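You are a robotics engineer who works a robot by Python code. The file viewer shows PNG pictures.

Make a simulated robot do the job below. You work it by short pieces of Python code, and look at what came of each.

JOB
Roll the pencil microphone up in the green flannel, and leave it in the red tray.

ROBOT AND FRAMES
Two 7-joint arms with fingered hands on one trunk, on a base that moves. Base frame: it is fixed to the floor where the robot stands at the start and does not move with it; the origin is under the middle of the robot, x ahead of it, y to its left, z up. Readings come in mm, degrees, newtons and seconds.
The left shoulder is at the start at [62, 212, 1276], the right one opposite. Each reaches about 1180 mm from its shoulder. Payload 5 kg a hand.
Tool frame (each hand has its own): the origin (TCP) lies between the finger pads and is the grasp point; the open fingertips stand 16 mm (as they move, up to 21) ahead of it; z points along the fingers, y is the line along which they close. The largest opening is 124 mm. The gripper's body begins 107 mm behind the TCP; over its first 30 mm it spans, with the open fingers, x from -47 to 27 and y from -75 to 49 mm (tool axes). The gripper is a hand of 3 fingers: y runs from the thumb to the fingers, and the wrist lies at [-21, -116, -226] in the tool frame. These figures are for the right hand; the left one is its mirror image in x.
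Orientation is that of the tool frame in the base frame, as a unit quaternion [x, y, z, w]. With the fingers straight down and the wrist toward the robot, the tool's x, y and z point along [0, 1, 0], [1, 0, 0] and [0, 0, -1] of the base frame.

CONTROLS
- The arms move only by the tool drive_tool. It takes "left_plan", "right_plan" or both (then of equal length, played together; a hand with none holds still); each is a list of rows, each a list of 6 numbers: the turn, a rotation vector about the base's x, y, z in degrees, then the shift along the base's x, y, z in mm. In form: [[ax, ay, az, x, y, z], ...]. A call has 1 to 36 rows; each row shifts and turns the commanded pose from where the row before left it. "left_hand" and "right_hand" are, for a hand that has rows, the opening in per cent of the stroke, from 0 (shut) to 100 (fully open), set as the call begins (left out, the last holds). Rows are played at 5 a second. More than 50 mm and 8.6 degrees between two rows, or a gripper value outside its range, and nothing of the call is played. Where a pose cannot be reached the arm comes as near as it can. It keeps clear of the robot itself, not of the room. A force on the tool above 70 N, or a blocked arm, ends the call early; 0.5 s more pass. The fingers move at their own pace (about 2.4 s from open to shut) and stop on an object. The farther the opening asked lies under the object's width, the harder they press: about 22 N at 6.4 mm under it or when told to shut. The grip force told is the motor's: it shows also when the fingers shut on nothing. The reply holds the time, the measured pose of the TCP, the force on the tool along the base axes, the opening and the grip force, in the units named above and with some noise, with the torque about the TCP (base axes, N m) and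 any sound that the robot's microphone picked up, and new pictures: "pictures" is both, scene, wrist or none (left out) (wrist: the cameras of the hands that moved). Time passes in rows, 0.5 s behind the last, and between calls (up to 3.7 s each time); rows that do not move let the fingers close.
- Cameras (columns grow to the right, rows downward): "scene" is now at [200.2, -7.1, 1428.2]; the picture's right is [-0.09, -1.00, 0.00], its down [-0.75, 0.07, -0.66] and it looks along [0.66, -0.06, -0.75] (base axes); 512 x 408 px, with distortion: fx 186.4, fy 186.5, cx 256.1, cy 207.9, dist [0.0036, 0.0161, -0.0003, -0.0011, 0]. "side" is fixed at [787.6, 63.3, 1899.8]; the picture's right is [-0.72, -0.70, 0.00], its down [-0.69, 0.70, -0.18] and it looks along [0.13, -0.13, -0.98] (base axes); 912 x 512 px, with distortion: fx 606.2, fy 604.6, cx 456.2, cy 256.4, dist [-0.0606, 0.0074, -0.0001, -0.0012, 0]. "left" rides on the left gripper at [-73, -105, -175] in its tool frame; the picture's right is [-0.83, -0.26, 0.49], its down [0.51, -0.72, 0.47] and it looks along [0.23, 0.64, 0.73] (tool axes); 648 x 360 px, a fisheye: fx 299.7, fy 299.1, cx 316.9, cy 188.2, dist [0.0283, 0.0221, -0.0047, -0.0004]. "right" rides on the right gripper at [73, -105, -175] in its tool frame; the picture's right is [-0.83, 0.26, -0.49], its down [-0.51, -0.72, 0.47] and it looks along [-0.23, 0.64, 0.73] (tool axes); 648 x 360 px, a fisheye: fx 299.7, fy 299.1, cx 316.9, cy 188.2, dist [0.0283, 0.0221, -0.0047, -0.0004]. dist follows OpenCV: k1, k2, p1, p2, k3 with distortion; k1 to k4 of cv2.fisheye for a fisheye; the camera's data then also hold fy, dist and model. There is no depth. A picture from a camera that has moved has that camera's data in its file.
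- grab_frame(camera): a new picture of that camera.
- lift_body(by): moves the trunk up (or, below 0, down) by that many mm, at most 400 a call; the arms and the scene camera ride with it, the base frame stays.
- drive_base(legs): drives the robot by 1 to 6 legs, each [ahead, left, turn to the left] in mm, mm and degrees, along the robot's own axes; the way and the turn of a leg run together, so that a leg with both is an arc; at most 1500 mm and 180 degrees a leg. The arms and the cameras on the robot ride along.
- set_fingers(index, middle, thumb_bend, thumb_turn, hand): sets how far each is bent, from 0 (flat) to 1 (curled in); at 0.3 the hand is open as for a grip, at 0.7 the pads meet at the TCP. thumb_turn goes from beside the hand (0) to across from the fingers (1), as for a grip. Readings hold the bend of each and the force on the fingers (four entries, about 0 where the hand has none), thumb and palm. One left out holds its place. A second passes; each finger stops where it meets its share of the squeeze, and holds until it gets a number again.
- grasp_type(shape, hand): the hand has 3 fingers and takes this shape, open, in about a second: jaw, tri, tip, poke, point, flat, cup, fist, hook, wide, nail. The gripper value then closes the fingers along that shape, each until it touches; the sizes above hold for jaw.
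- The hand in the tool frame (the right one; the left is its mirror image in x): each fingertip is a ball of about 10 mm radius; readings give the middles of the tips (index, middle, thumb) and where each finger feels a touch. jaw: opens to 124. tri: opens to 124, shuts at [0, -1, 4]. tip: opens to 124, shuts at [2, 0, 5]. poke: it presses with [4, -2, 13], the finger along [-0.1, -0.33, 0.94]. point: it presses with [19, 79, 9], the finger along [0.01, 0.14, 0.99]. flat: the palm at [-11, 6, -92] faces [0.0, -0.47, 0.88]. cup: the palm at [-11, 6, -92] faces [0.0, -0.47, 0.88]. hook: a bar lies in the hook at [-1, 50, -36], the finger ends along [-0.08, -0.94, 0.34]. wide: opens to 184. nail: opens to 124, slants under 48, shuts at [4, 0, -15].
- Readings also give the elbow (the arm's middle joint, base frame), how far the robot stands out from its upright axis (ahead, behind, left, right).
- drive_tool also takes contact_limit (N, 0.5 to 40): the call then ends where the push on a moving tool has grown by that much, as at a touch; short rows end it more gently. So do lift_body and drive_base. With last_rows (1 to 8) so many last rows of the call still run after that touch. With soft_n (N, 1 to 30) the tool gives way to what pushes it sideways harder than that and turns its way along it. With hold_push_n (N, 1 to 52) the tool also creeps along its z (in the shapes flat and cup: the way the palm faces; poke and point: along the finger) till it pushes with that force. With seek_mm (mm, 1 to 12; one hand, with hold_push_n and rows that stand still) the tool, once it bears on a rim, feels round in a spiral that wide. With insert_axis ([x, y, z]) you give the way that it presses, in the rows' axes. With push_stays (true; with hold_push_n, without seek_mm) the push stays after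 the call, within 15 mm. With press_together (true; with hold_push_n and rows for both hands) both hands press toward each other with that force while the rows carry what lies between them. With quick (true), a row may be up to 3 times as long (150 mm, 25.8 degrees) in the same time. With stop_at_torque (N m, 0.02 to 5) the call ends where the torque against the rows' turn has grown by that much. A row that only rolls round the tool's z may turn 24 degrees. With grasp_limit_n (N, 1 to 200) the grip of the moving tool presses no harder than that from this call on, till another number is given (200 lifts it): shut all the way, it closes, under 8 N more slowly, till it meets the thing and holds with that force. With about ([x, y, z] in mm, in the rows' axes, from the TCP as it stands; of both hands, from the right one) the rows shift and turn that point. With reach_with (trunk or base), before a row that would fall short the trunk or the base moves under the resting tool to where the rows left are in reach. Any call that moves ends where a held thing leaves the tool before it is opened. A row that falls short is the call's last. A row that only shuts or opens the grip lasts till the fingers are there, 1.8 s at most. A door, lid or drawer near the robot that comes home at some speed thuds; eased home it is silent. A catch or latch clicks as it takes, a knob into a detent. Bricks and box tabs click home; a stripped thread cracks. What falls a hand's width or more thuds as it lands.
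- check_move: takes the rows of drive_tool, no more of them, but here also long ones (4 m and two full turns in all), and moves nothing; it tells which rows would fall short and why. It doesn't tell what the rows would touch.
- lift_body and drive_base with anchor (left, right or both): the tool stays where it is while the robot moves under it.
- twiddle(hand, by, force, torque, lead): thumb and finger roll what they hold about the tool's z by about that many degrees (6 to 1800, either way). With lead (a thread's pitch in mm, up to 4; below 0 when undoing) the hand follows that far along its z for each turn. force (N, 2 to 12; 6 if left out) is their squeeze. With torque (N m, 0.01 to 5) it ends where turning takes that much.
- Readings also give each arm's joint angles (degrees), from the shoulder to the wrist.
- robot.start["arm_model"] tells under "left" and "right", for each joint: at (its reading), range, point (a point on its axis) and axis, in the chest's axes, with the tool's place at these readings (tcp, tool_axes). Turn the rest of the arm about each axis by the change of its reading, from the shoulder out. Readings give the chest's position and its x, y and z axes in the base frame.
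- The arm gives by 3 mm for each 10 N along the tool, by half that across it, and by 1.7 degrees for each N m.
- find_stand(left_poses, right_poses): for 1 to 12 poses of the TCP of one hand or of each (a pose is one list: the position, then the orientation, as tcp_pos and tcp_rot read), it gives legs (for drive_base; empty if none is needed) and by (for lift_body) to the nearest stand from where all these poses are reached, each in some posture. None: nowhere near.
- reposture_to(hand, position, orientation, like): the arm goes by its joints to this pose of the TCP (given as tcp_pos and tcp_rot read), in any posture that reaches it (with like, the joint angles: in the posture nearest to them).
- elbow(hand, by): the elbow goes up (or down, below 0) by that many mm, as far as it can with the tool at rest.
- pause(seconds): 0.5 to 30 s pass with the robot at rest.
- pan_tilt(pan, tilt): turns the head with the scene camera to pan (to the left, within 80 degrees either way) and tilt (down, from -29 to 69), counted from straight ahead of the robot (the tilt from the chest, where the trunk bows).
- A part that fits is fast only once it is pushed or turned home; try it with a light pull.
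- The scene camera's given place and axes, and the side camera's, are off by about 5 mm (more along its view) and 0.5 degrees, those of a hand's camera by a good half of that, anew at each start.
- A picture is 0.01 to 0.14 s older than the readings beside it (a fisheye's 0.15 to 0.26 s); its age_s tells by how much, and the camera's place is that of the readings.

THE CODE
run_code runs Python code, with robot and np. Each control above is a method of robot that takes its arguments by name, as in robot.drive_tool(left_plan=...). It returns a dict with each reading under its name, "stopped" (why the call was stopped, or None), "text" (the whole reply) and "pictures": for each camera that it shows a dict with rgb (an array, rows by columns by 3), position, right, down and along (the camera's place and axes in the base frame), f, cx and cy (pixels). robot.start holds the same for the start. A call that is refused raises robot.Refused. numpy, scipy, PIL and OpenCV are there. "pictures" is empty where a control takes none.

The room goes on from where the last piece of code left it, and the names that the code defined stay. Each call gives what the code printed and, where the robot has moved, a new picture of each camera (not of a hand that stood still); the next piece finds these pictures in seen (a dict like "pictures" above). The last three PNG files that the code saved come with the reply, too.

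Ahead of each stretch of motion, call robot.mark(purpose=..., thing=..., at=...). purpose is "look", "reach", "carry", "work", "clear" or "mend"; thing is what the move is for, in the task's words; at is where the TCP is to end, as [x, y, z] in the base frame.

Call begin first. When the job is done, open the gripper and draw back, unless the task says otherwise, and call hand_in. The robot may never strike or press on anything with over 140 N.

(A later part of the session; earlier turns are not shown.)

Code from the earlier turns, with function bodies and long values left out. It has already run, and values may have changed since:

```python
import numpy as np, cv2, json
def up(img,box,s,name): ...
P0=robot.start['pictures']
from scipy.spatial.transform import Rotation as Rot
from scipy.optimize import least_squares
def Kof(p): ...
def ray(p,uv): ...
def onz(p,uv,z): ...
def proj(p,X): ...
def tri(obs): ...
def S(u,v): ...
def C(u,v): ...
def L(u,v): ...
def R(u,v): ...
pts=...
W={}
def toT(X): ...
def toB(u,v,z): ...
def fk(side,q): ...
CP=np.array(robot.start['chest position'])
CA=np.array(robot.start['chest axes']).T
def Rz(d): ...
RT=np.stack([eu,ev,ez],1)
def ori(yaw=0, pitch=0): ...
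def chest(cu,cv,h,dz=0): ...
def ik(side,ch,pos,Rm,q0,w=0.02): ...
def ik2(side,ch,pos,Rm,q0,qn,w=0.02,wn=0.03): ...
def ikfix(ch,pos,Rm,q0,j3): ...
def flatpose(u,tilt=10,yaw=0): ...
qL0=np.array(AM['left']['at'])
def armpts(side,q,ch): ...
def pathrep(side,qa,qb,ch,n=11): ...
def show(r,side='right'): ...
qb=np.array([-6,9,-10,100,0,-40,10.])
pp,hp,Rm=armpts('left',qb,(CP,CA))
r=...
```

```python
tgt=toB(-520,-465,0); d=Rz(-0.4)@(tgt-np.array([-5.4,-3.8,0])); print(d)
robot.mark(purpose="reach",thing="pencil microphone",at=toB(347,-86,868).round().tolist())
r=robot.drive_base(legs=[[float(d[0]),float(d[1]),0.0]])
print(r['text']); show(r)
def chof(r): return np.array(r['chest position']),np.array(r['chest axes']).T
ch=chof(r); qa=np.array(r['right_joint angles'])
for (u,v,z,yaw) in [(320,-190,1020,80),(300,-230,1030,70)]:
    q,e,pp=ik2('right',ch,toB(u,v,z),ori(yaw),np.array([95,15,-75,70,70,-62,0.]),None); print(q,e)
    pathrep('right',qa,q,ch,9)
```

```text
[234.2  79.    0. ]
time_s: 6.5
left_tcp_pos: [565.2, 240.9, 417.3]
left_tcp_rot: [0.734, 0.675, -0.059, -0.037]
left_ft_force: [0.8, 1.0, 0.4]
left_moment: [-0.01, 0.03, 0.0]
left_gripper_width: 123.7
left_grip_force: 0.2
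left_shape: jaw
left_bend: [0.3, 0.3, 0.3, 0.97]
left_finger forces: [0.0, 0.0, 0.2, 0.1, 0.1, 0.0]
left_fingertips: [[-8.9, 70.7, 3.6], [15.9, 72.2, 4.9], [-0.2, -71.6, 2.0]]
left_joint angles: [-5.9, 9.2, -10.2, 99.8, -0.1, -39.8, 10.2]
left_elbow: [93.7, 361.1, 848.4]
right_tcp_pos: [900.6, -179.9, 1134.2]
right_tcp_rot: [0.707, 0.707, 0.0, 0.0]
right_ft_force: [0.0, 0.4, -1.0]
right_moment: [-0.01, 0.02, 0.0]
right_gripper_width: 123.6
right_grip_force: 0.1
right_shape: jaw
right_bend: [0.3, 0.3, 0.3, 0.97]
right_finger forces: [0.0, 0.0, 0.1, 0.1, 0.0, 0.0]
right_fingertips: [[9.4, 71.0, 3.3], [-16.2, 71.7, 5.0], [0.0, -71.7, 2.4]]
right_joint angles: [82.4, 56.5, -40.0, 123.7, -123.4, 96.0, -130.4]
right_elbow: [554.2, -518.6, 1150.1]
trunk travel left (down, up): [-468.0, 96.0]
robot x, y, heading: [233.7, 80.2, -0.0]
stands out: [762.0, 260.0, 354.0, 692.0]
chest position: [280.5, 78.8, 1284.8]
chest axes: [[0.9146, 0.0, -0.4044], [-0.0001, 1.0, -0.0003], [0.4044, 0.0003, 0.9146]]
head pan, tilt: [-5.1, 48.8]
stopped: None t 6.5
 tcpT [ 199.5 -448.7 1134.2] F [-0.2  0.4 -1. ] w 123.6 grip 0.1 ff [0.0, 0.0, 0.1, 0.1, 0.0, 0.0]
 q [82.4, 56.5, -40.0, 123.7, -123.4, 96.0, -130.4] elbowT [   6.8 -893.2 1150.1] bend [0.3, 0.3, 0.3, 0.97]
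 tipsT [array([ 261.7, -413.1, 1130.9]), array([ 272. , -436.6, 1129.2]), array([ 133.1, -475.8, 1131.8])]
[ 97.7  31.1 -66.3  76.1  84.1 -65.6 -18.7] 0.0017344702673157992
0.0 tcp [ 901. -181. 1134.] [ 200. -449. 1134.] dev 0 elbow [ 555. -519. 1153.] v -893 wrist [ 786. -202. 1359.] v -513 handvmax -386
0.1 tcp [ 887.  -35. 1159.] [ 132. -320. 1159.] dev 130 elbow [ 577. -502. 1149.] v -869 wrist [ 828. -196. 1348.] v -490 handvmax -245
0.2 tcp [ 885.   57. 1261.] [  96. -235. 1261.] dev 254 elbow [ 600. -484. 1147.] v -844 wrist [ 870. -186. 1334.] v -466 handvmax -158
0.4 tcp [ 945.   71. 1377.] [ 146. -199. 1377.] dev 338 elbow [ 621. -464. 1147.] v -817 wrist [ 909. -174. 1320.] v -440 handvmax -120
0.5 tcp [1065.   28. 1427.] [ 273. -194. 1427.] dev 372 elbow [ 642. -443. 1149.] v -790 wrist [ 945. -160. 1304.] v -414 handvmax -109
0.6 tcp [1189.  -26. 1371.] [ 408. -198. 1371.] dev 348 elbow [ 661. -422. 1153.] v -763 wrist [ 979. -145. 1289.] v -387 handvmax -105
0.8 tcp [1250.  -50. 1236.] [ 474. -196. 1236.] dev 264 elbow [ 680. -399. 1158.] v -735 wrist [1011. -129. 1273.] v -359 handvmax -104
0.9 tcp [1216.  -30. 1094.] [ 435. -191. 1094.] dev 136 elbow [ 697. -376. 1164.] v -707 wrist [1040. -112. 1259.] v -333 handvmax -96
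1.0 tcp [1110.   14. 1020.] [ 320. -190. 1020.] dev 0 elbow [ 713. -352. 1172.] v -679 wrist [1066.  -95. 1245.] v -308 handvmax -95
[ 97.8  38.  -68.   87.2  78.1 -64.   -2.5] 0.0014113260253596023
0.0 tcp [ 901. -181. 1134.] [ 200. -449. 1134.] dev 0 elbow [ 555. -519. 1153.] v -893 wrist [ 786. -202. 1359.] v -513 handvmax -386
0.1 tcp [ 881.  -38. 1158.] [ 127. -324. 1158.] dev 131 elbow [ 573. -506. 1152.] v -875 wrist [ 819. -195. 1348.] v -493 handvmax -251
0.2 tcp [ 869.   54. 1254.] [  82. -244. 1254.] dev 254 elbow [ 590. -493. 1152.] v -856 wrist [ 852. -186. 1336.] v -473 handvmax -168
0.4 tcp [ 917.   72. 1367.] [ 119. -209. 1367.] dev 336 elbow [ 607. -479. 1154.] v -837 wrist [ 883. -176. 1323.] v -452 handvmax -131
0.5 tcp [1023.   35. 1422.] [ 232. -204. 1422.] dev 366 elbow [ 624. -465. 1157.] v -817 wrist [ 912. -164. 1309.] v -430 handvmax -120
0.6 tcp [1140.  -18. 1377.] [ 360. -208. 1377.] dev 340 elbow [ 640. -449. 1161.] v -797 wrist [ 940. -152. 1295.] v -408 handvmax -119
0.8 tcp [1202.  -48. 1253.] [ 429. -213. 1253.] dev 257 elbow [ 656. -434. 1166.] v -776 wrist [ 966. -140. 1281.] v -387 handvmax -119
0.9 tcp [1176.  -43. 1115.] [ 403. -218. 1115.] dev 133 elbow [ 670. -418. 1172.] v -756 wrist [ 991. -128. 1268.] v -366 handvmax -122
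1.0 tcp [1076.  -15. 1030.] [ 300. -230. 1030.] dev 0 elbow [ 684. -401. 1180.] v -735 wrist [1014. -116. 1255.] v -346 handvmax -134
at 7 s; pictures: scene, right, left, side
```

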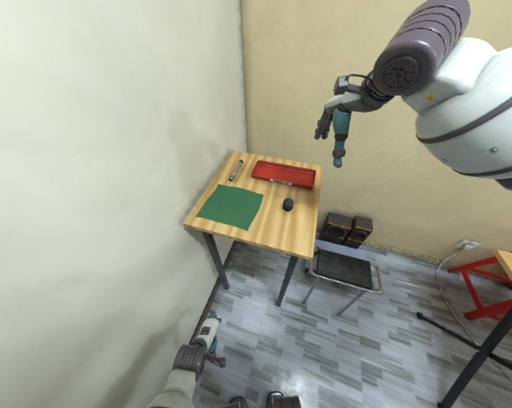

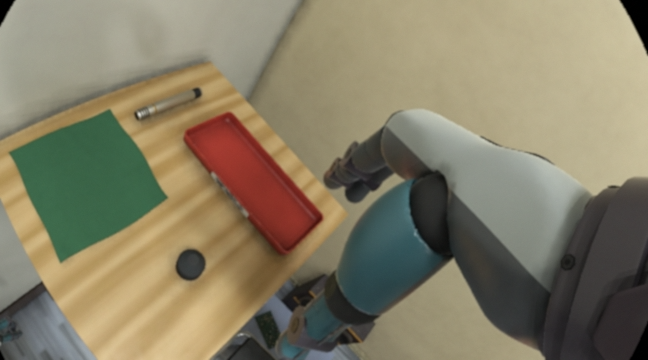

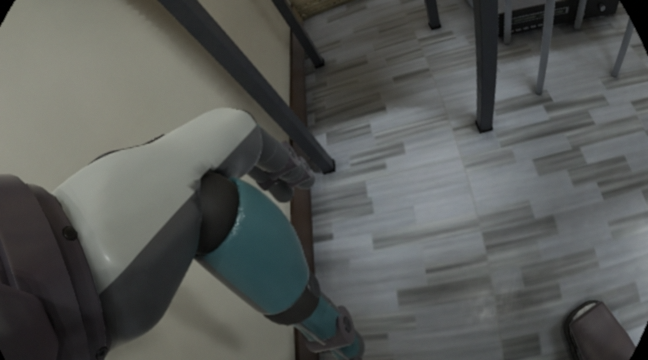

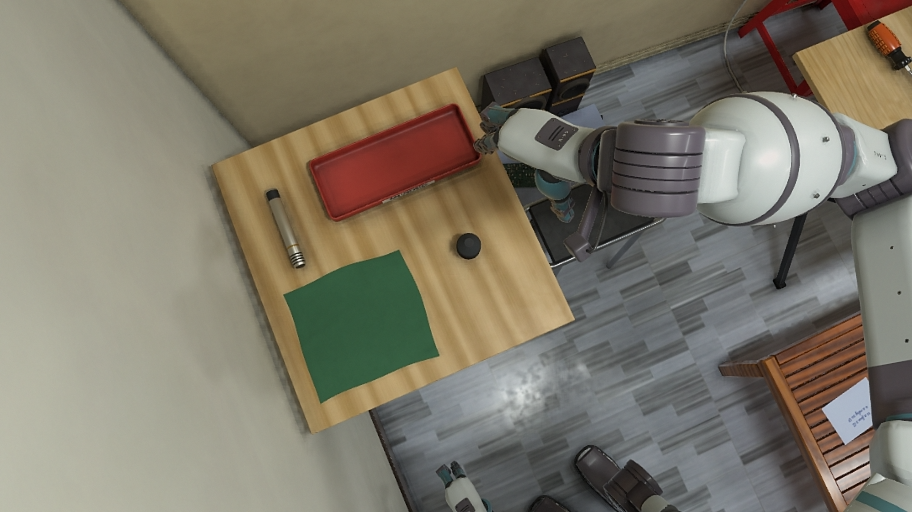

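```python
last=r
def cur(r=None):
    r=r or last
    return np.array(r['right_tcp_pos'],float),Rot.from_quat(r['right_tcp_rot']).as_matrix()
def rows_between(p0,R0_,p1,R1,n):
    rv=np.degrees(Rot.from_matrix(R1@R0_.T).as_rotvec())/n; dp=(p1-p0)/n
    return [[*map(float,rv),*map(float,dp)] for _ in range(n)]
p0,Rc=cur()
for yaw in(90,80,70):
    rows=rows_between(p0,Rc,toB(347,-86,930),ori(yaw),14)+rows_between(toB(347,-86,930),Rc,toB(347,-86,870),Rc,3)
    c=robot.check_move(right_plan=rows); print(yaw,c['text'] if isinstance(c,dict) else c)
P1=dict(seen)
up(P1['right']['rgb'],(0,50,360,300),4,'a.png')
```

```text
90 right hand would fall short: row 10, 11, 12, 13, 14 (row 10: joint 7 at its end (1 is at the shoulder); short by 30.0 mm and 5.0 degrees; another posture of the arm reaches the last pose; with reach_with the robot looks for a place from which the rows are in reach)
right fingertips at the last pose, as now bent (base frame): [[1191.0, 168.0, 865.0], [1214.0, 160.0, 864.0], [1145.0, 33.0, 867.0]]
80 right hand would fall short: row 11, 12, 13, 14 (row 11: joint 7 at its end (1 is at the shoulder); short by 18.0 mm and 2.0 degrees; another posture of the arm reaches the last pose; with reach_with the robot looks for a place from which the rows are in reach)
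right fingertips at the last pose, as now bent (base frame): [[1202.0, 164.0, 865.0], [1224.0, 152.0, 864.0], [1134.0, 38.0, 867.0]]
70 right hand would fall short: row 13, 14 (row 13: joint 7 at its end (1 is at the shoulder); short by 27.0 mm and 3.0 degrees; another posture of the arm reaches the last pose; with reach_with the robot looks for a place from which the rows are in reach)
right fingertips at the last pose, as now bent (base frame): [[1213.0, 158.0, 865.0], [1232.0, 142.0, 864.0], [1124.0, 46.0, 867.0]]
at 7 s; pictures: scene, side, a.png
```

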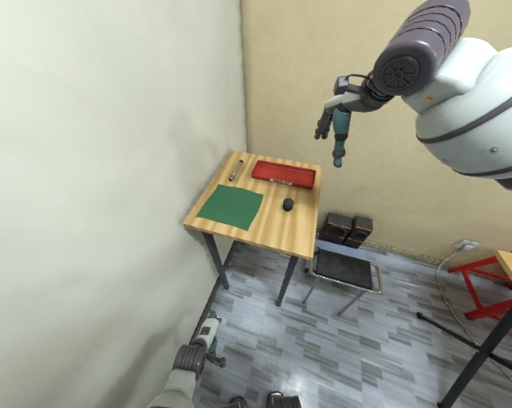

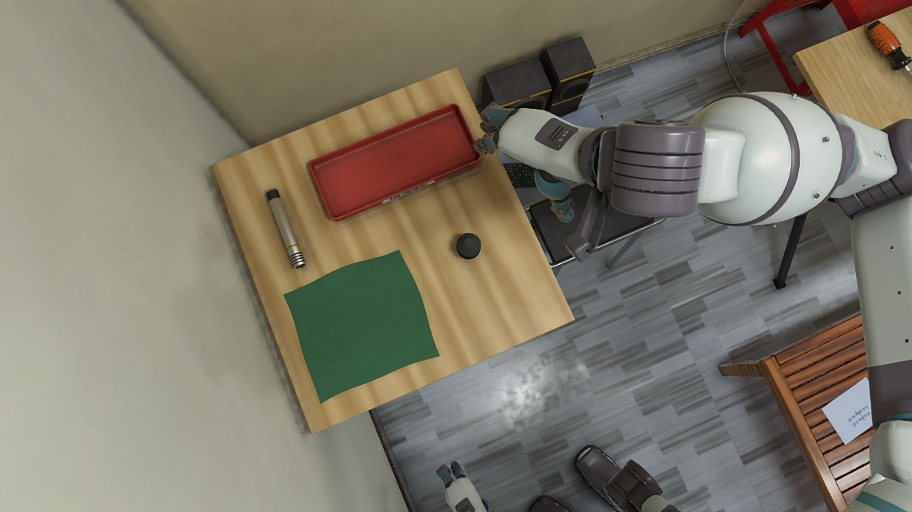

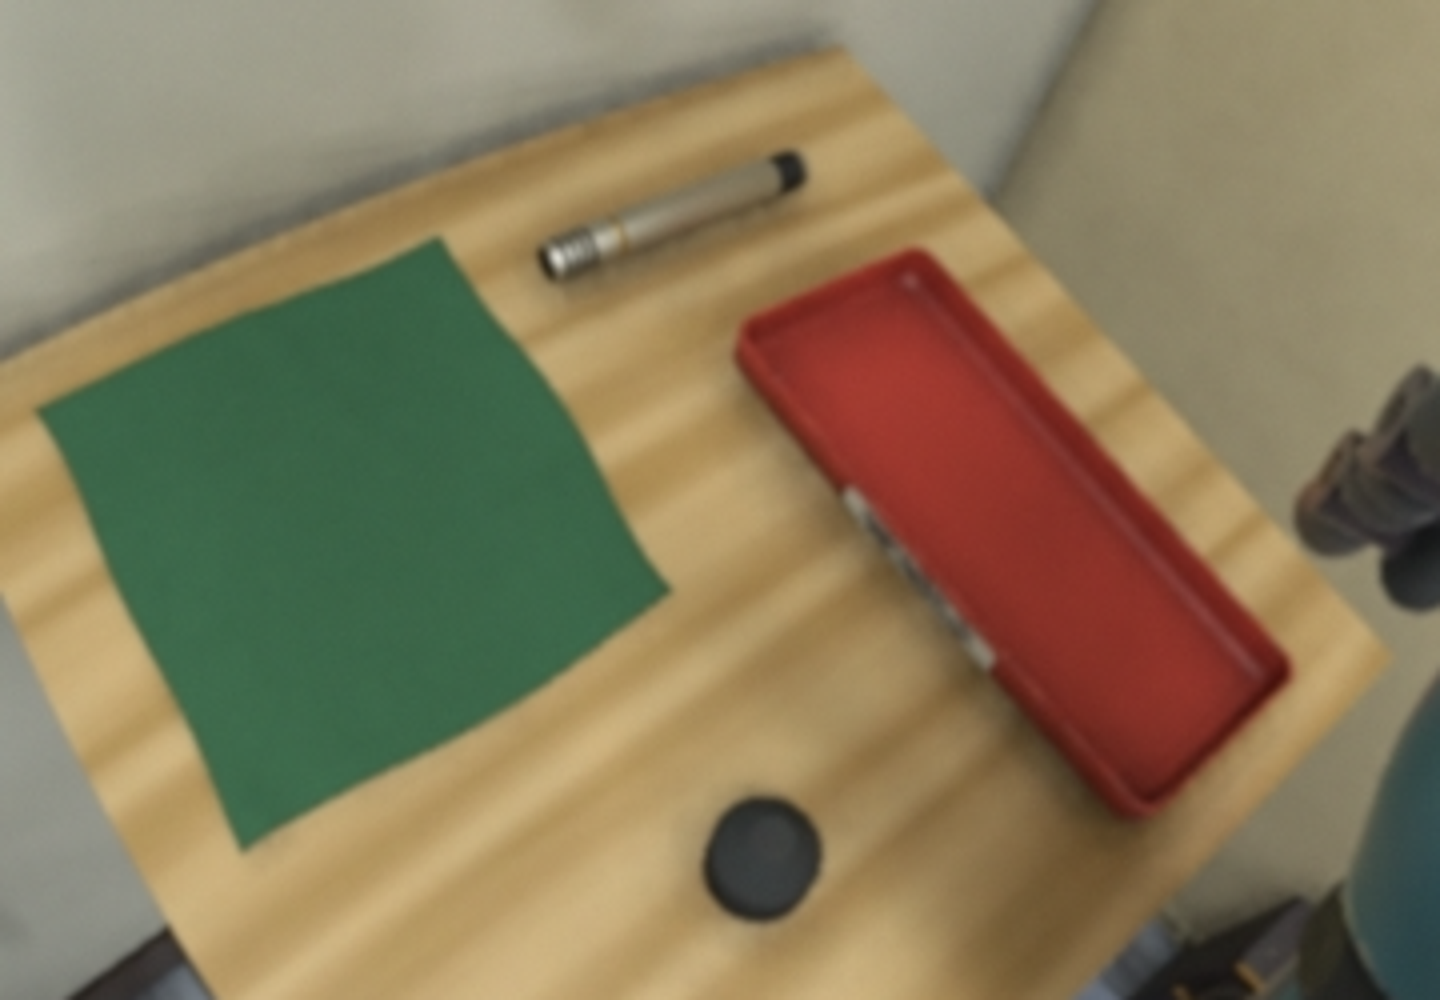

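```python
pt,Rt_=toB(285,-285,1045),ori(70)
q,e,pp=ik2('right',ch,pt,Rt_,np.array([95,35,-75,80,70,-62,0.]),None); print(q,e)
robot.mark(purpose="reach",thing="pencil microphone",at=toB(347,-86,868).round().tolist())
try:
    last=robot.reposture_to(hand='right',position=pt.tolist(),orientation=Rot.from_matrix(Rt_).as_quat().tolist(),like=q.tolist())
    show(last)
except robot.Refused as ex: print('refused',ex)
```

```text
[ 97.7  44.8 -67.5  93.8  80.6 -64.5  -2.3] 0.0014718560150836447
stopped: None t 13.2
 tcpT [ 285.2 -285.5 1045.8] F [0.6 0.4 0. ] w 123.7 grip 0.0 ff [0.0, 0.0, 0.0, 0.1, 0.0, 0.1]
 q [95.9, 44.1, -64.7, 93.5, 79.3, -66.0, -2.8] elbowT [  69.7 -786.7 1178.1] bend [0.3, 0.3, 0.3, 0.97]
 tipsT [array([ 300.7, -215.6, 1042.5]), array([ 325. , -223.7, 1040.8]), array([ 260.7, -352.9, 1043.4])]
at 13 s; pictures: scene, right, side
```

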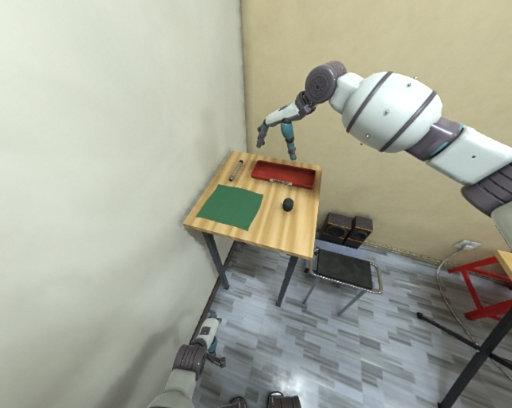

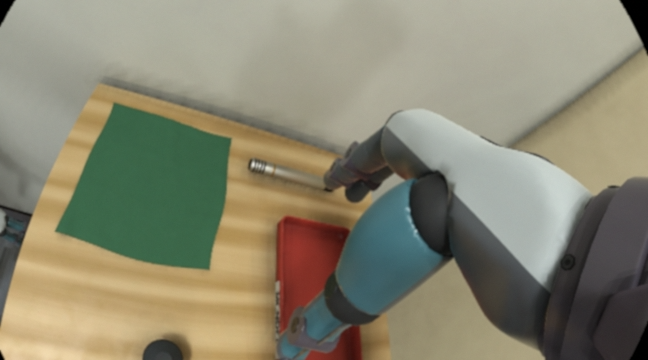

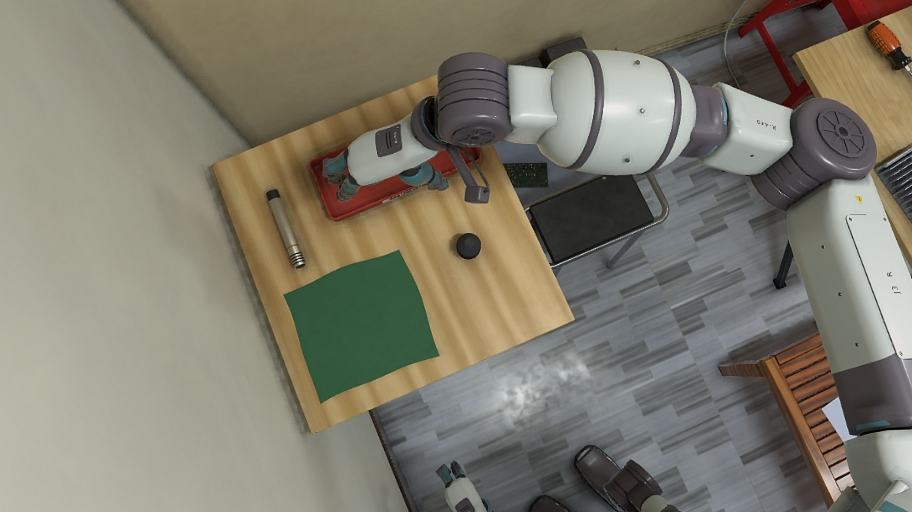

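```python
P2=dict(seen)
from scipy.spatial.transform import Slerp
CMD=[pt.copy(),Rt_.copy()]
def plan(wps,step=25,astep=5,start=None):
    """wps: list of (pos,R[,n]); rows from the commanded pose"""
    p,Rm=start or CMD; rows=[]
    for w in wps:
        p1,R1=w[0],w[1]
        a=np.degrees(Rot.from_matrix(R1@Rm.T).magnitude())
        n=w[2] if len(w)>2 else max(1,int(np.ceil(max(np.linalg.norm(p1-p)/step,a/astep))))
        rows+=rows_between(p,Rm,p1,R1,n); p,Rm=p1,R1
    return rows,[p,Rm]
def go(wps,step=25,astep=5,hand=None,still=0,resync=False,**kw):
    global last,CMD
    rows,end=plan(wps,step,astep)
    rows+=[[0.]*6]*still
    if hand is not None: kw['right_hand']=hand
    last=robot.drive_tool(right_plan=rows,**kw)
    CMD=end
    if last['stopped'] or resync: CMD=list(cur())
    show(last)
    extra=[l for l in last['text'].split('\n') if not l.startswith(('left_','right_','time_s','trunk','robot x','stands','chest','head'))]
    if extra: print(extra)
    return last
rows,_=plan([(toB(340,-110,965),ori(87)),(toB(347,-88,915),ori(89))])
print(robot.check_move(right_plan=rows)['text'])
go([(toB(340,-110,965),ori(87)),(toB(347,-88,915),ori(89))],step=30,hand=38,still=2);
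```

```text
every row is in reach
right fingertips at the last pose, as now bent (base frame): [[1193.0, 167.0, 911.0], [1216.0, 158.0, 910.0], [1145.0, 32.0, 913.0]]
stopped: None t 16.0
 tcpT [348.1 -88.  914.2] F [-0.3 -0.8  0.9] w 47.3 grip 0.1 ff [0.0, 0.0, 0.1, 0.0, 0.0, 0.1]
 q [95.6, 13.5, -66.4, 48.1, 87.6, -62.6, -41.5] elbowT [  73.6 -537.1 1142.1] bend [0.55, 0.55, 0.55, 1.0]
 tipsT [array([341. , -55. , 908.9]), array([364.6, -55.5, 909.6]), array([ 347.2, -122.1,  910.7])]
["right joints allow a turn about the tool's z of: [150.0, -20.0]"]
at 16 s; pictures: scene, right, side
```

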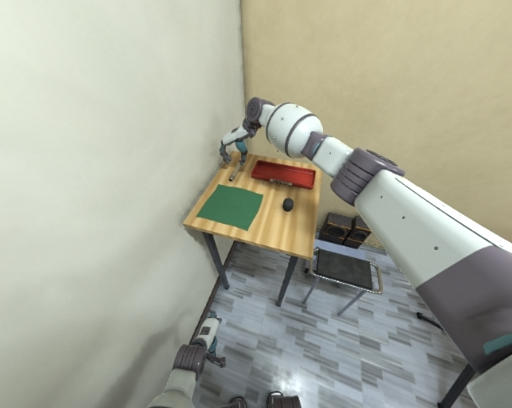

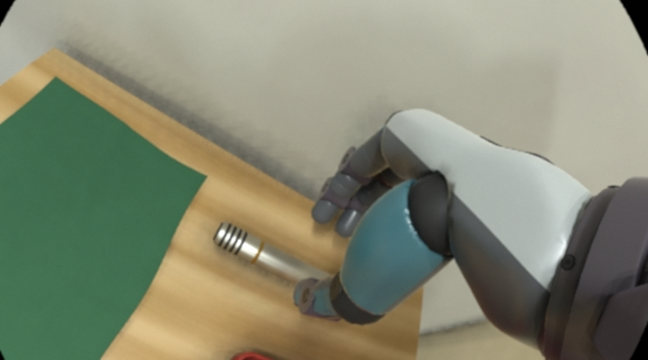

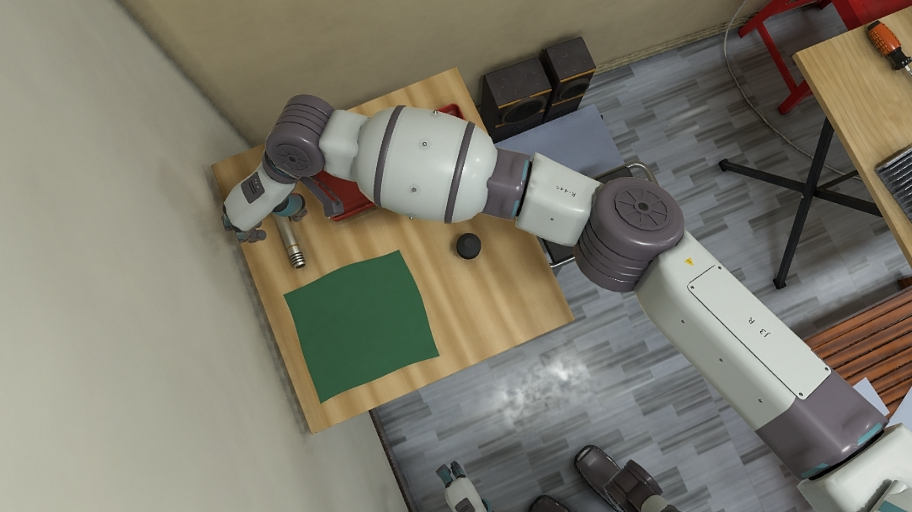

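```python
P3=dict(seen)
up(P2['right']['rgb'],(40,60,360,290),4,'a.png')
up(P3['right']['rgb'],(30,30,380,340),4,'b.png')
```

```text
at 16 s; pictures: a.png, b.png
```

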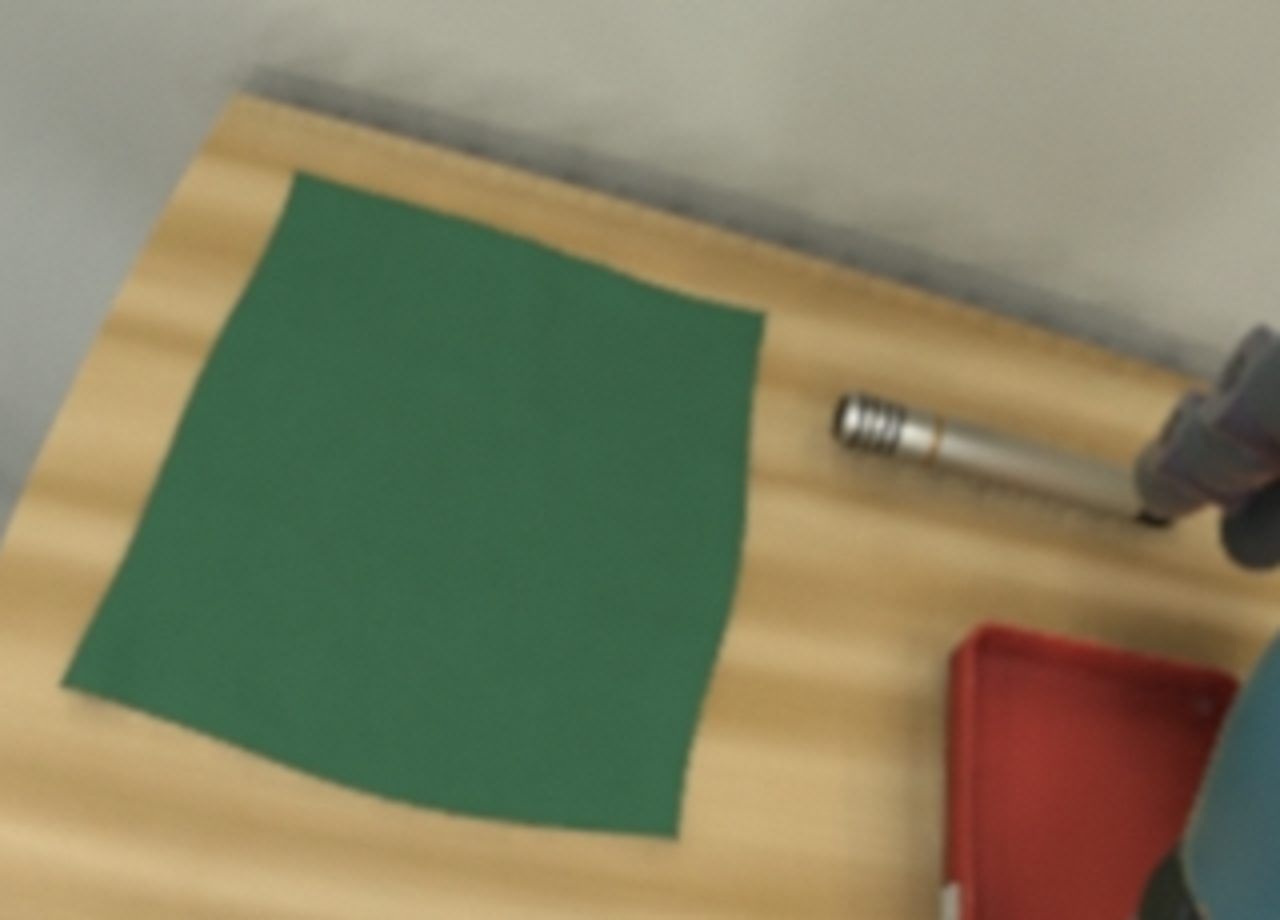

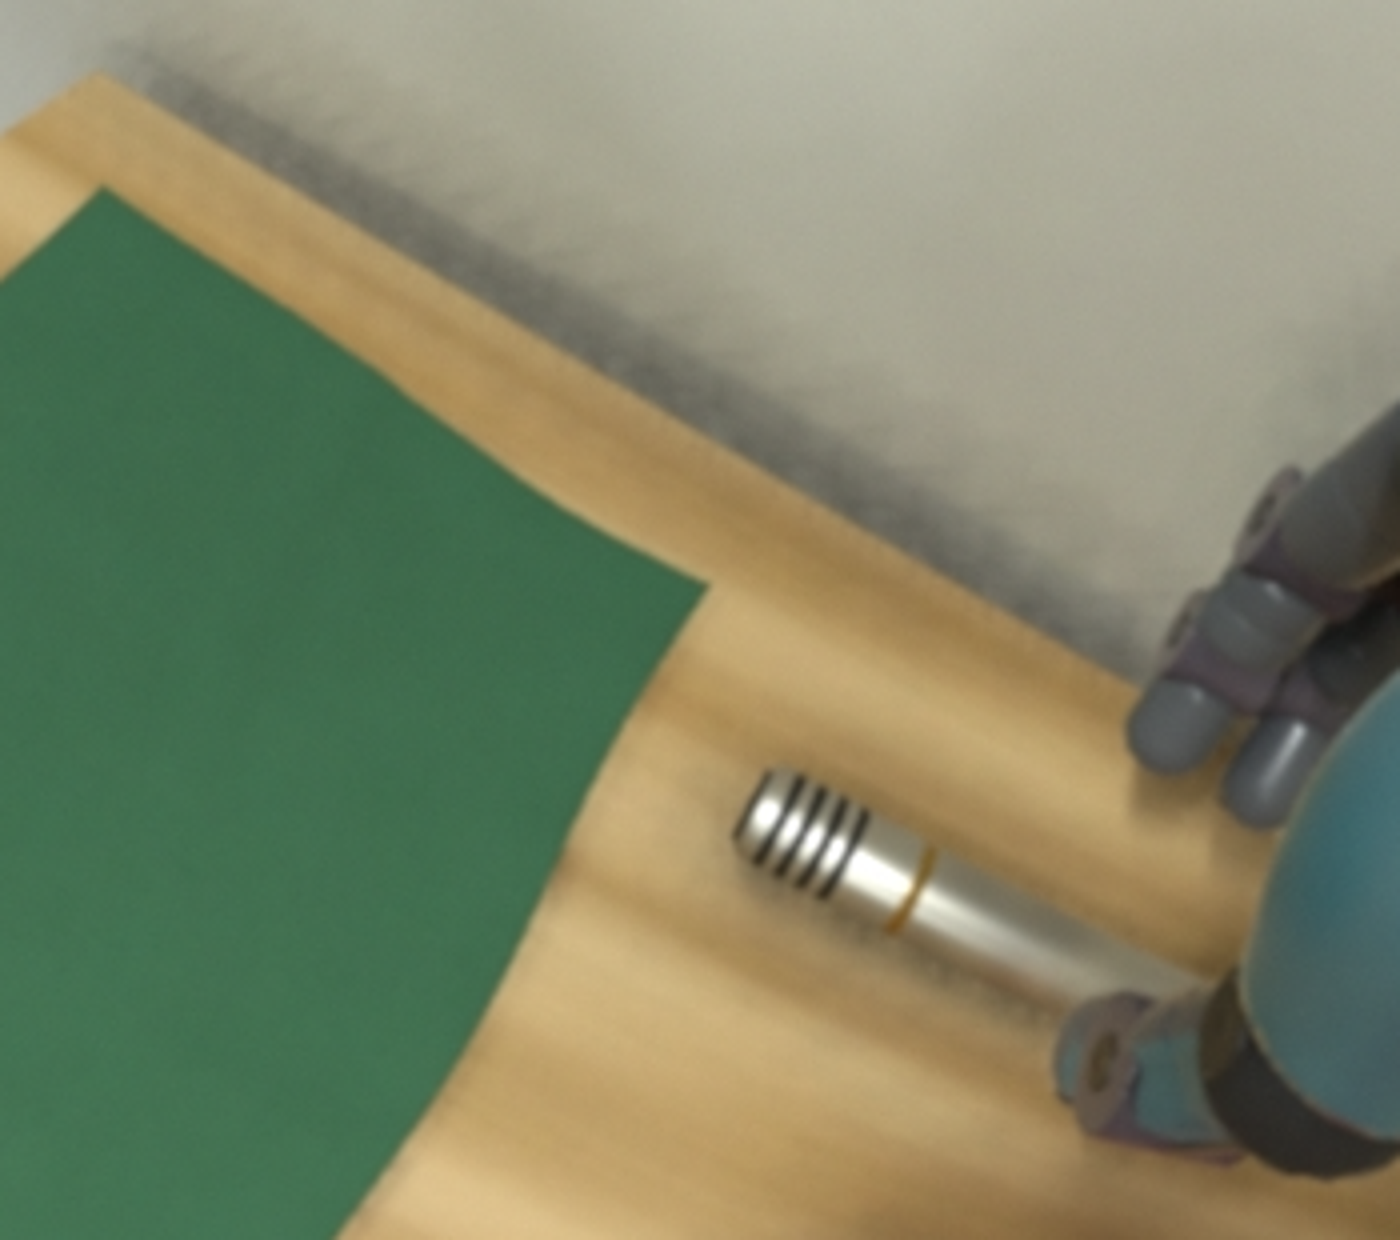

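```python
def mk(p,x0,y0,s): return lambda u,v:(p,(x0+(u+.5)/s-.5,y0+(v+.5)/s-.5))
R1=mk(P1['right'],0,50,4);R2=mk(P2['right'],40,60,4);R3=mk(P3['right'],30,30,4)
obs={k:list(v) for k,v in pts.items()}
obs['c_nl']+=[R1(37,409),R2(296,171),R3(103,185)]
obs['c_nr']+=[R1(243,853),R2(60,686)]
obs['c_fl']+=[R1(440,236),R2(767,313),R3(710,584)]
obs['c_fr']+=[R1(672,591),R2(678,839)]
obs['T_nl']+=[R2(241,92),R3(98,68)]
obs['T_fl']+=[R1(843,45)]
obs['T_fr']+=[R1(1392,658)]
obs['mic_head']+=[R1(546,263),R2(838,418),R3(752,808)]
obs['mic_tail']+=[R1(800,168)]
obs['tray_nl']+=[R1(741,329),R2(980,626)]
obs['tray_fl']+=[R1(920,249)]
obs['tray_fr']+=[R1(1292,668)]
obs['tray_nr']+=[R1(1140,816)]
obs['foam_top']+=[R1(763,848)]
def camname(p):
    if p['model']=='radial': return 'side' if p['f']>500 else 'scene'
    return 'left' if p is P0['left'] else 'right'
cams=['side','scene','left','right']
def corr(p,c):
    B=np.stack([p['right'],p['down'],p['along']],1); q=dict(p)
    B2=B@Rot.from_rotvec(np.radians(c[3:])).as_matrix()
    q['position']=p['position']+B@c[:3]; q['right'],q['down'],q['along']=B2.T
    return q
keys=list(obs)
def res(x):
    cc={n:x[6*i:6*i+6] for i,n in enumerate(cams)}; X=x[24:].reshape(-1,3); out=[]
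    for k,Xk in zip(keys,X):
        w=1 if k[0] in 'Tc' else 0.4
        for p,uv in obs[k]: out+=list(w*(proj(corr(p,cc[camname(p)]),Xk)[0]-uv)/0.6)
    for n in cams:
        s=(5,0.5) if n in('side','scene') else (3,0.3)
        out+=list(cc[n][:3]/s[0])+list(cc[n][3:]/s[1])
    zT=[X[keys.index(k)][2] for k in keys if k.startswith('T_')]
    out+=list((np.array(zT)-np.mean(zT))/0.3)
    return np.array(out)
x0=np.r_[np.zeros(24),np.array([W[k] for k in keys]).ravel()]
sol=least_squares(res,x0); print('rms',np.sqrt(np.mean(sol.fun**2)))
CC={n:sol.x[6*i:6*i+6] for i,n in enumerate(cams)}
for n in CC: print(n,np.round(CC[n],2).tolist())
W2=dict(zip(keys,sol.x[24:].reshape(-1,3)))
for k in keys: print(k,toT(W2[k]))
def cam(name,src=None): return corr((src or seen)[name],CC[name])
p=corr(P3['right'],CC['right'])
print([ (proj(p,cur()[0]+cur()[1]@np.array(t))[0]-30+.5)*4 for t in last['right_fingertips']])
zc=W2['mic_head'][2]
a=onz(p,R3(934,846)[1],zc);b=onz(p,R3(891,934)[1],zc);m=onz(p,R3(912,890)[1],zc)
o=p['position'];da=(a-o)/np.linalg.norm(a-o);db=(b-o)/np.linalg.norm(b-o)
print('ring',toT(m),'dia',np.linalg.norm(da-db)*np.linalg.norm(m-o))
```

```text
rms 0.6202890488280802
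side [0.96, -1.05, 2.68, 0.25, -0.15, 0.21]
scene [2.67, -0.46, 3.91, -0.41, 0.28, 0.4]
left [-1.91, -1.27, -3.11, 0.11, 0.02, 0.01]
right [-2.78, 1.39, 0.09, 0.15, 0.07, 0.02]
T_nl [  5.2   1.1 846. ]
T_nr [   2.2 -488.4  845.9]
T_fl [524.2  -0.8 846. ]
T_fr [ 521.1 -489.3  846.1]
c_nl [ 46.7 -32.3 848.4]
c_nr [  41.  -248.8  847.2]
c_fl [245.1 -40.1 850.1]
c_fr [ 238.5 -256.2  850.3]
mic_head [278.  -87.1 858.4]
mic_tail [427.6 -88.8 860.5]
foam_top [ 188.9 -369.8  899.3]
tray_nl [ 332.1 -170.9  867.1]
tray_nr [ 329.7 -453.6  864. ]
tray_fl [ 445.  -171.3  870.4]
tray_fr [ 439.6 -453.7  874.8]
[array([1169.8,  732.7]), array([1267.8,  787.6]), array([1112.1, 1055.6])]
ring [315.5 -87.  858.4] dia 20.834584828692044
at 16 s; pictures: none, as the robot has not moved
```

```python
robot.mark(purpose="reach",thing="pencil microphone",at=toB(351,-87.5,863).round().tolist())
Rg=ori(89.5)
go([(toB(351,-87.5,872),Rg,3)]);
rows=[[0,0,0,0,0,-2.]]*8+[[0,0,0,0,0,1.5]]
last=robot.drive_tool(right_plan=rows,contact_limit=2.5,last_rows=1); show(last); CMD=list(cur())
```

```text
stopped: None t 17.1
 tcpT [351.7 -87.3 872.5] F [ 0.2  0.4 -0.3] w 47.3 grip 0.1 ff [0.1, 0.0, 0.0, 0.0, 0.0, 0.0]
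 q [93.4, 11.4, -65.4, 43.1, 87.6, -61.2, -46.3] elbowT [  61.8 -519.7 1126.8] bend [0.55, 0.55, 0.55, 1.0]
 tipsT [array([344.1, -54.4, 867.2]), array([367.7, -54.7, 867.9]), array([ 351.1, -121.4,  869. ])]
["right joints allow a turn about the tool's z of: [140.0, -20.0]"]
stopped: None t 19.5
 tcpT [351.  -87.1 867.5] F [-0.9  0.5 -0.1] w 47.3 grip 0.2 ff [0.1, 0.1, 0.0, 0.1, 0.0, 0.1]
 q [93.1, 11.2, -65.2, 42.9, 87.3, -60.9, -46.5] elbowT [  65.3 -517.7 1121.4] bend [0.55, 0.55, 0.55, 1.0]
 tipsT [array([343.5, -54.2, 862.2]), array([367.1, -54.5, 862.9]), array([ 351.1, -122.1,  864.4])]
at 20 s; pictures: scene, right, side
```

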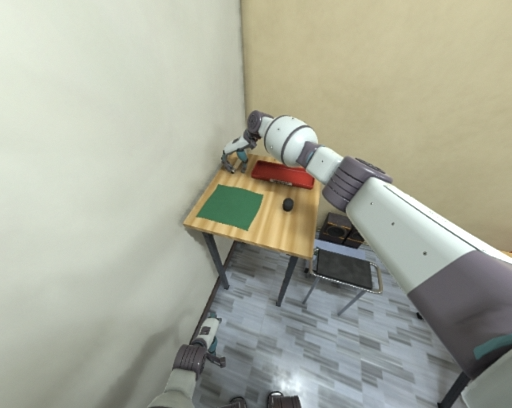

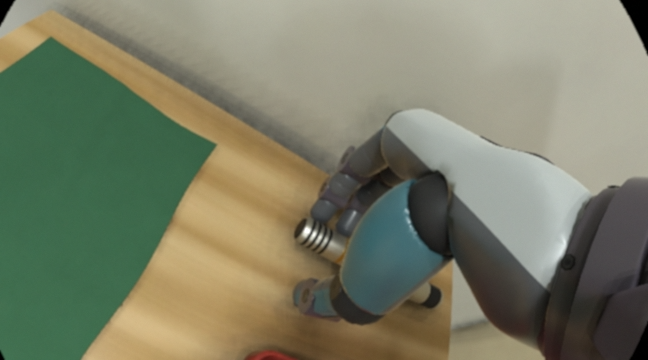

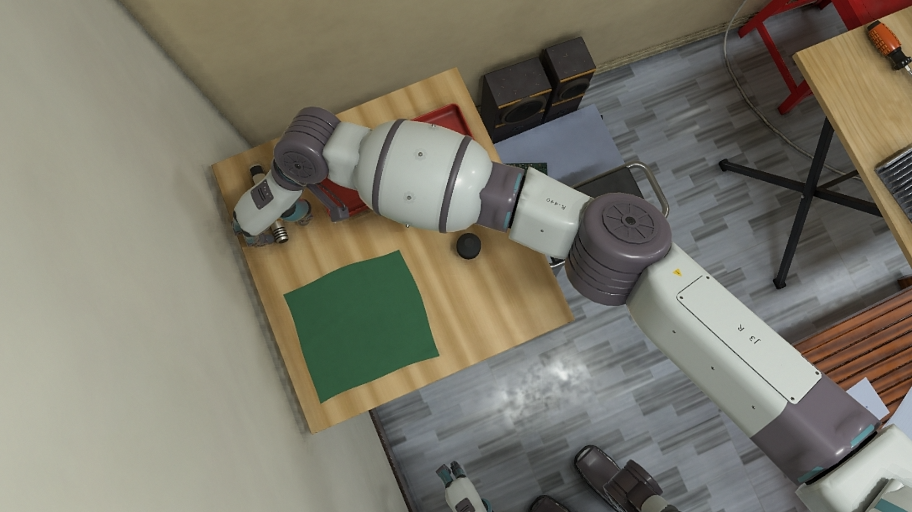

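```python
print(last['text'])
P4=dict(seen)
up(P4['right']['rgb'],(250,170,480,360),6,'a.png')
up(P4['side']['rgb'],(200,130,360,300),7,'b.png')
```

```text
time_s: 19.5
left_tcp_pos: [565.0, 240.7, 417.6]
left_tcp_rot: [0.734, 0.675, -0.059, -0.037]
left_ft_force: [-0.2, -0.1, 0.4]
left_moment: [0.0, 0.0, -0.02]
left_gripper_width: 123.7
left_grip_force: 0.1
left_shape: jaw
left_bend: [0.3, 0.3, 0.3, 0.97]
left_finger forces: [0.0, 0.0, 0.1, 0.0, 0.0, 0.0]
left_fingertips: [[-8.9, 70.7, 3.6], [15.9, 72.2, 4.9], [-0.2, -71.6, 2.0]]
left_joint angles: [-5.9, 9.2, -10.2, 99.7, -0.1, -39.8, 10.2]
left_elbow: [93.7, 361.1, 848.4]
right_tcp_pos: [1177.5, 97.6, 867.5]
right_tcp_rot: [0.198, 0.98, -0.001, 0.0]
right_ft_force: [-0.6, 0.8, -0.1]
right_moment: [0.02, -0.01, -0.01]
right_gripper_width: 47.3
right_grip_force: 0.2
right_shape: jaw
right_bend: [0.55, 0.55, 0.55, 1.0]
right_finger forces: [0.1, 0.1, 0.0, 0.1, 0.0, 0.1]
right_fingertips: [[7.9, 32.8, 5.2], [-15.7, 32.8, 4.5], [-0.5, -35.0, 3.2]]
right_joint angles: [93.1, 11.2, -65.2, 42.9, 87.3, -60.9, -46.5]
right_elbow: [750.2, -193.1, 1121.4]
right joints allow a turn about the tool's z of: [140.0, -20.0]
a touch in row 6; it went on from row 9
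trunk travel left (down, up): [-468.0, 95.0]
robot x, y, heading: [233.9, 80.3, -0.0]
stands out: [1000.0, 260.0, 353.0, 366.0]
chest position: [280.3, 79.4, 1285.1]
chest axes: [[0.9153, 0.0, -0.4027], [0.0, 1.0, 0.0], [0.4027, 0.0, 0.9153]]
head pan, tilt: [-5.1, 48.8]
at 20 s; pictures: a.png, b.png
```

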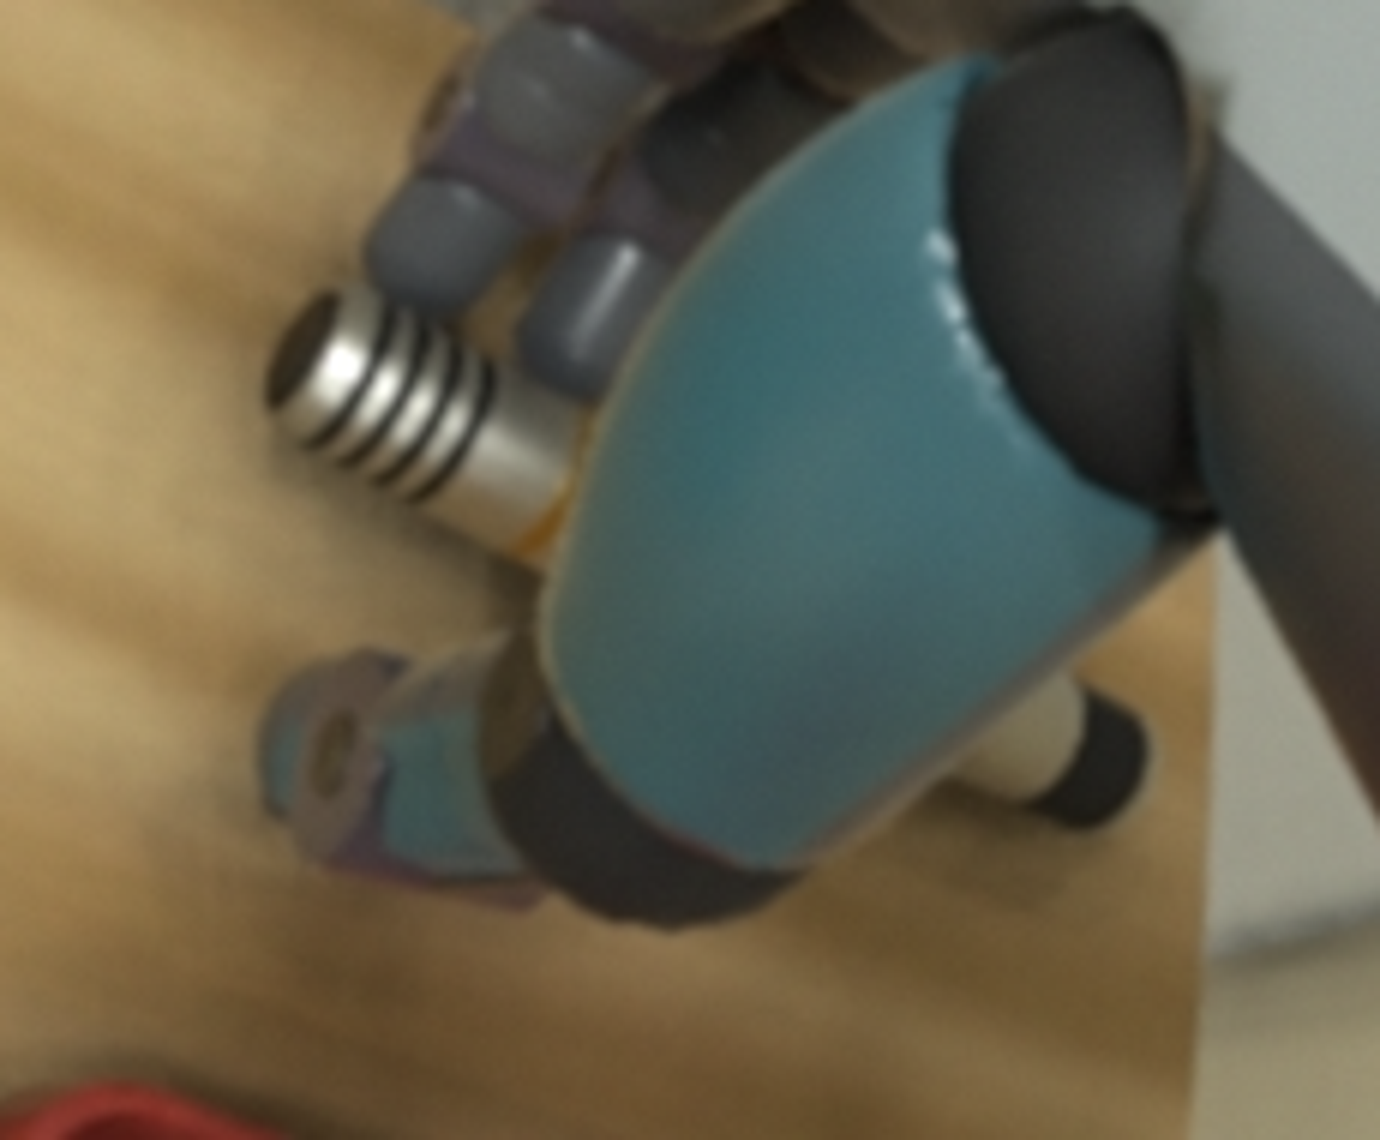

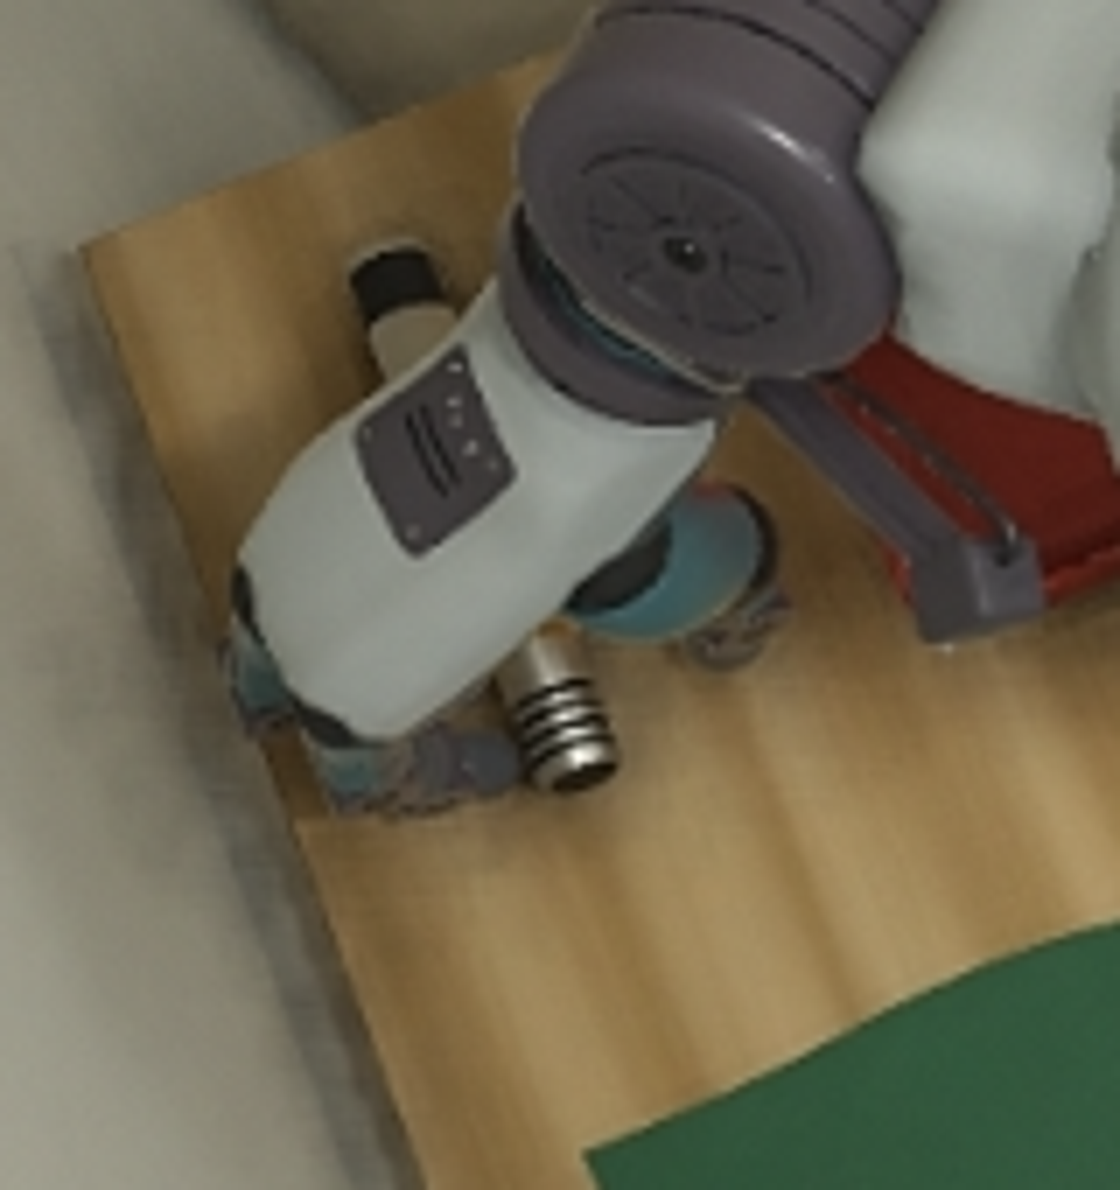

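```python
R4=mk(cam('right',P4),250,170,6);S4=mk(cam('side',P4),200,130,7)
for n,o in dict(head=[R4(303,350),S4(580,772)],tail=[R4(1105,768),S4(392,272)]).items():
    X,e=tri(o);print(n,toT(X),e,toT(onz(*o[0],861)),toT(onz(*o[1],861)))
g=robot.grab_frame(camera='side'); print(g.keys() if isinstance(g,dict) else g)
pic=g['pictures']['side']
d=np.abs(pic['rgb'].astype(int)-P4['side']['rgb']).sum(2)[130:300,200:360]; print('diff',d.max(),(d>80).sum())
for yaw in (89.5,):
    rows,_=plan([(toB(402,-75,868),ori(yaw),4)]); print(robot.check_move(right_plan=rows)['text'])
```

```text
head [334.1 -74.4 857.1] [1.0, 1.0] [331.8 -77.2 861. ] [333.9 -75.1 861. ]
tail [478.7 -76.2 859.1] [0.1, 0.1] [476.6 -77.6 861. ] [477.7 -76.5 861. ]
dict_keys(['stopped', 'text', 'taken', 'pictures'])
diff 11 0
right hand would fall short: row 4 (row 4: the arm is stretched; short by 10.0 mm and 0.0 degrees; the last pose is in reach with the trunk moved by -50.0 mm; with reach_with the robot looks for a place from which the rows are in reach)
right fingertips at the last pose, as now bent (base frame): [[1234.0, 123.0, 863.0], [1255.0, 114.0, 863.0], [1215.0, 57.0, 864.0]]
at 20 s; pictures: scene, side
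```

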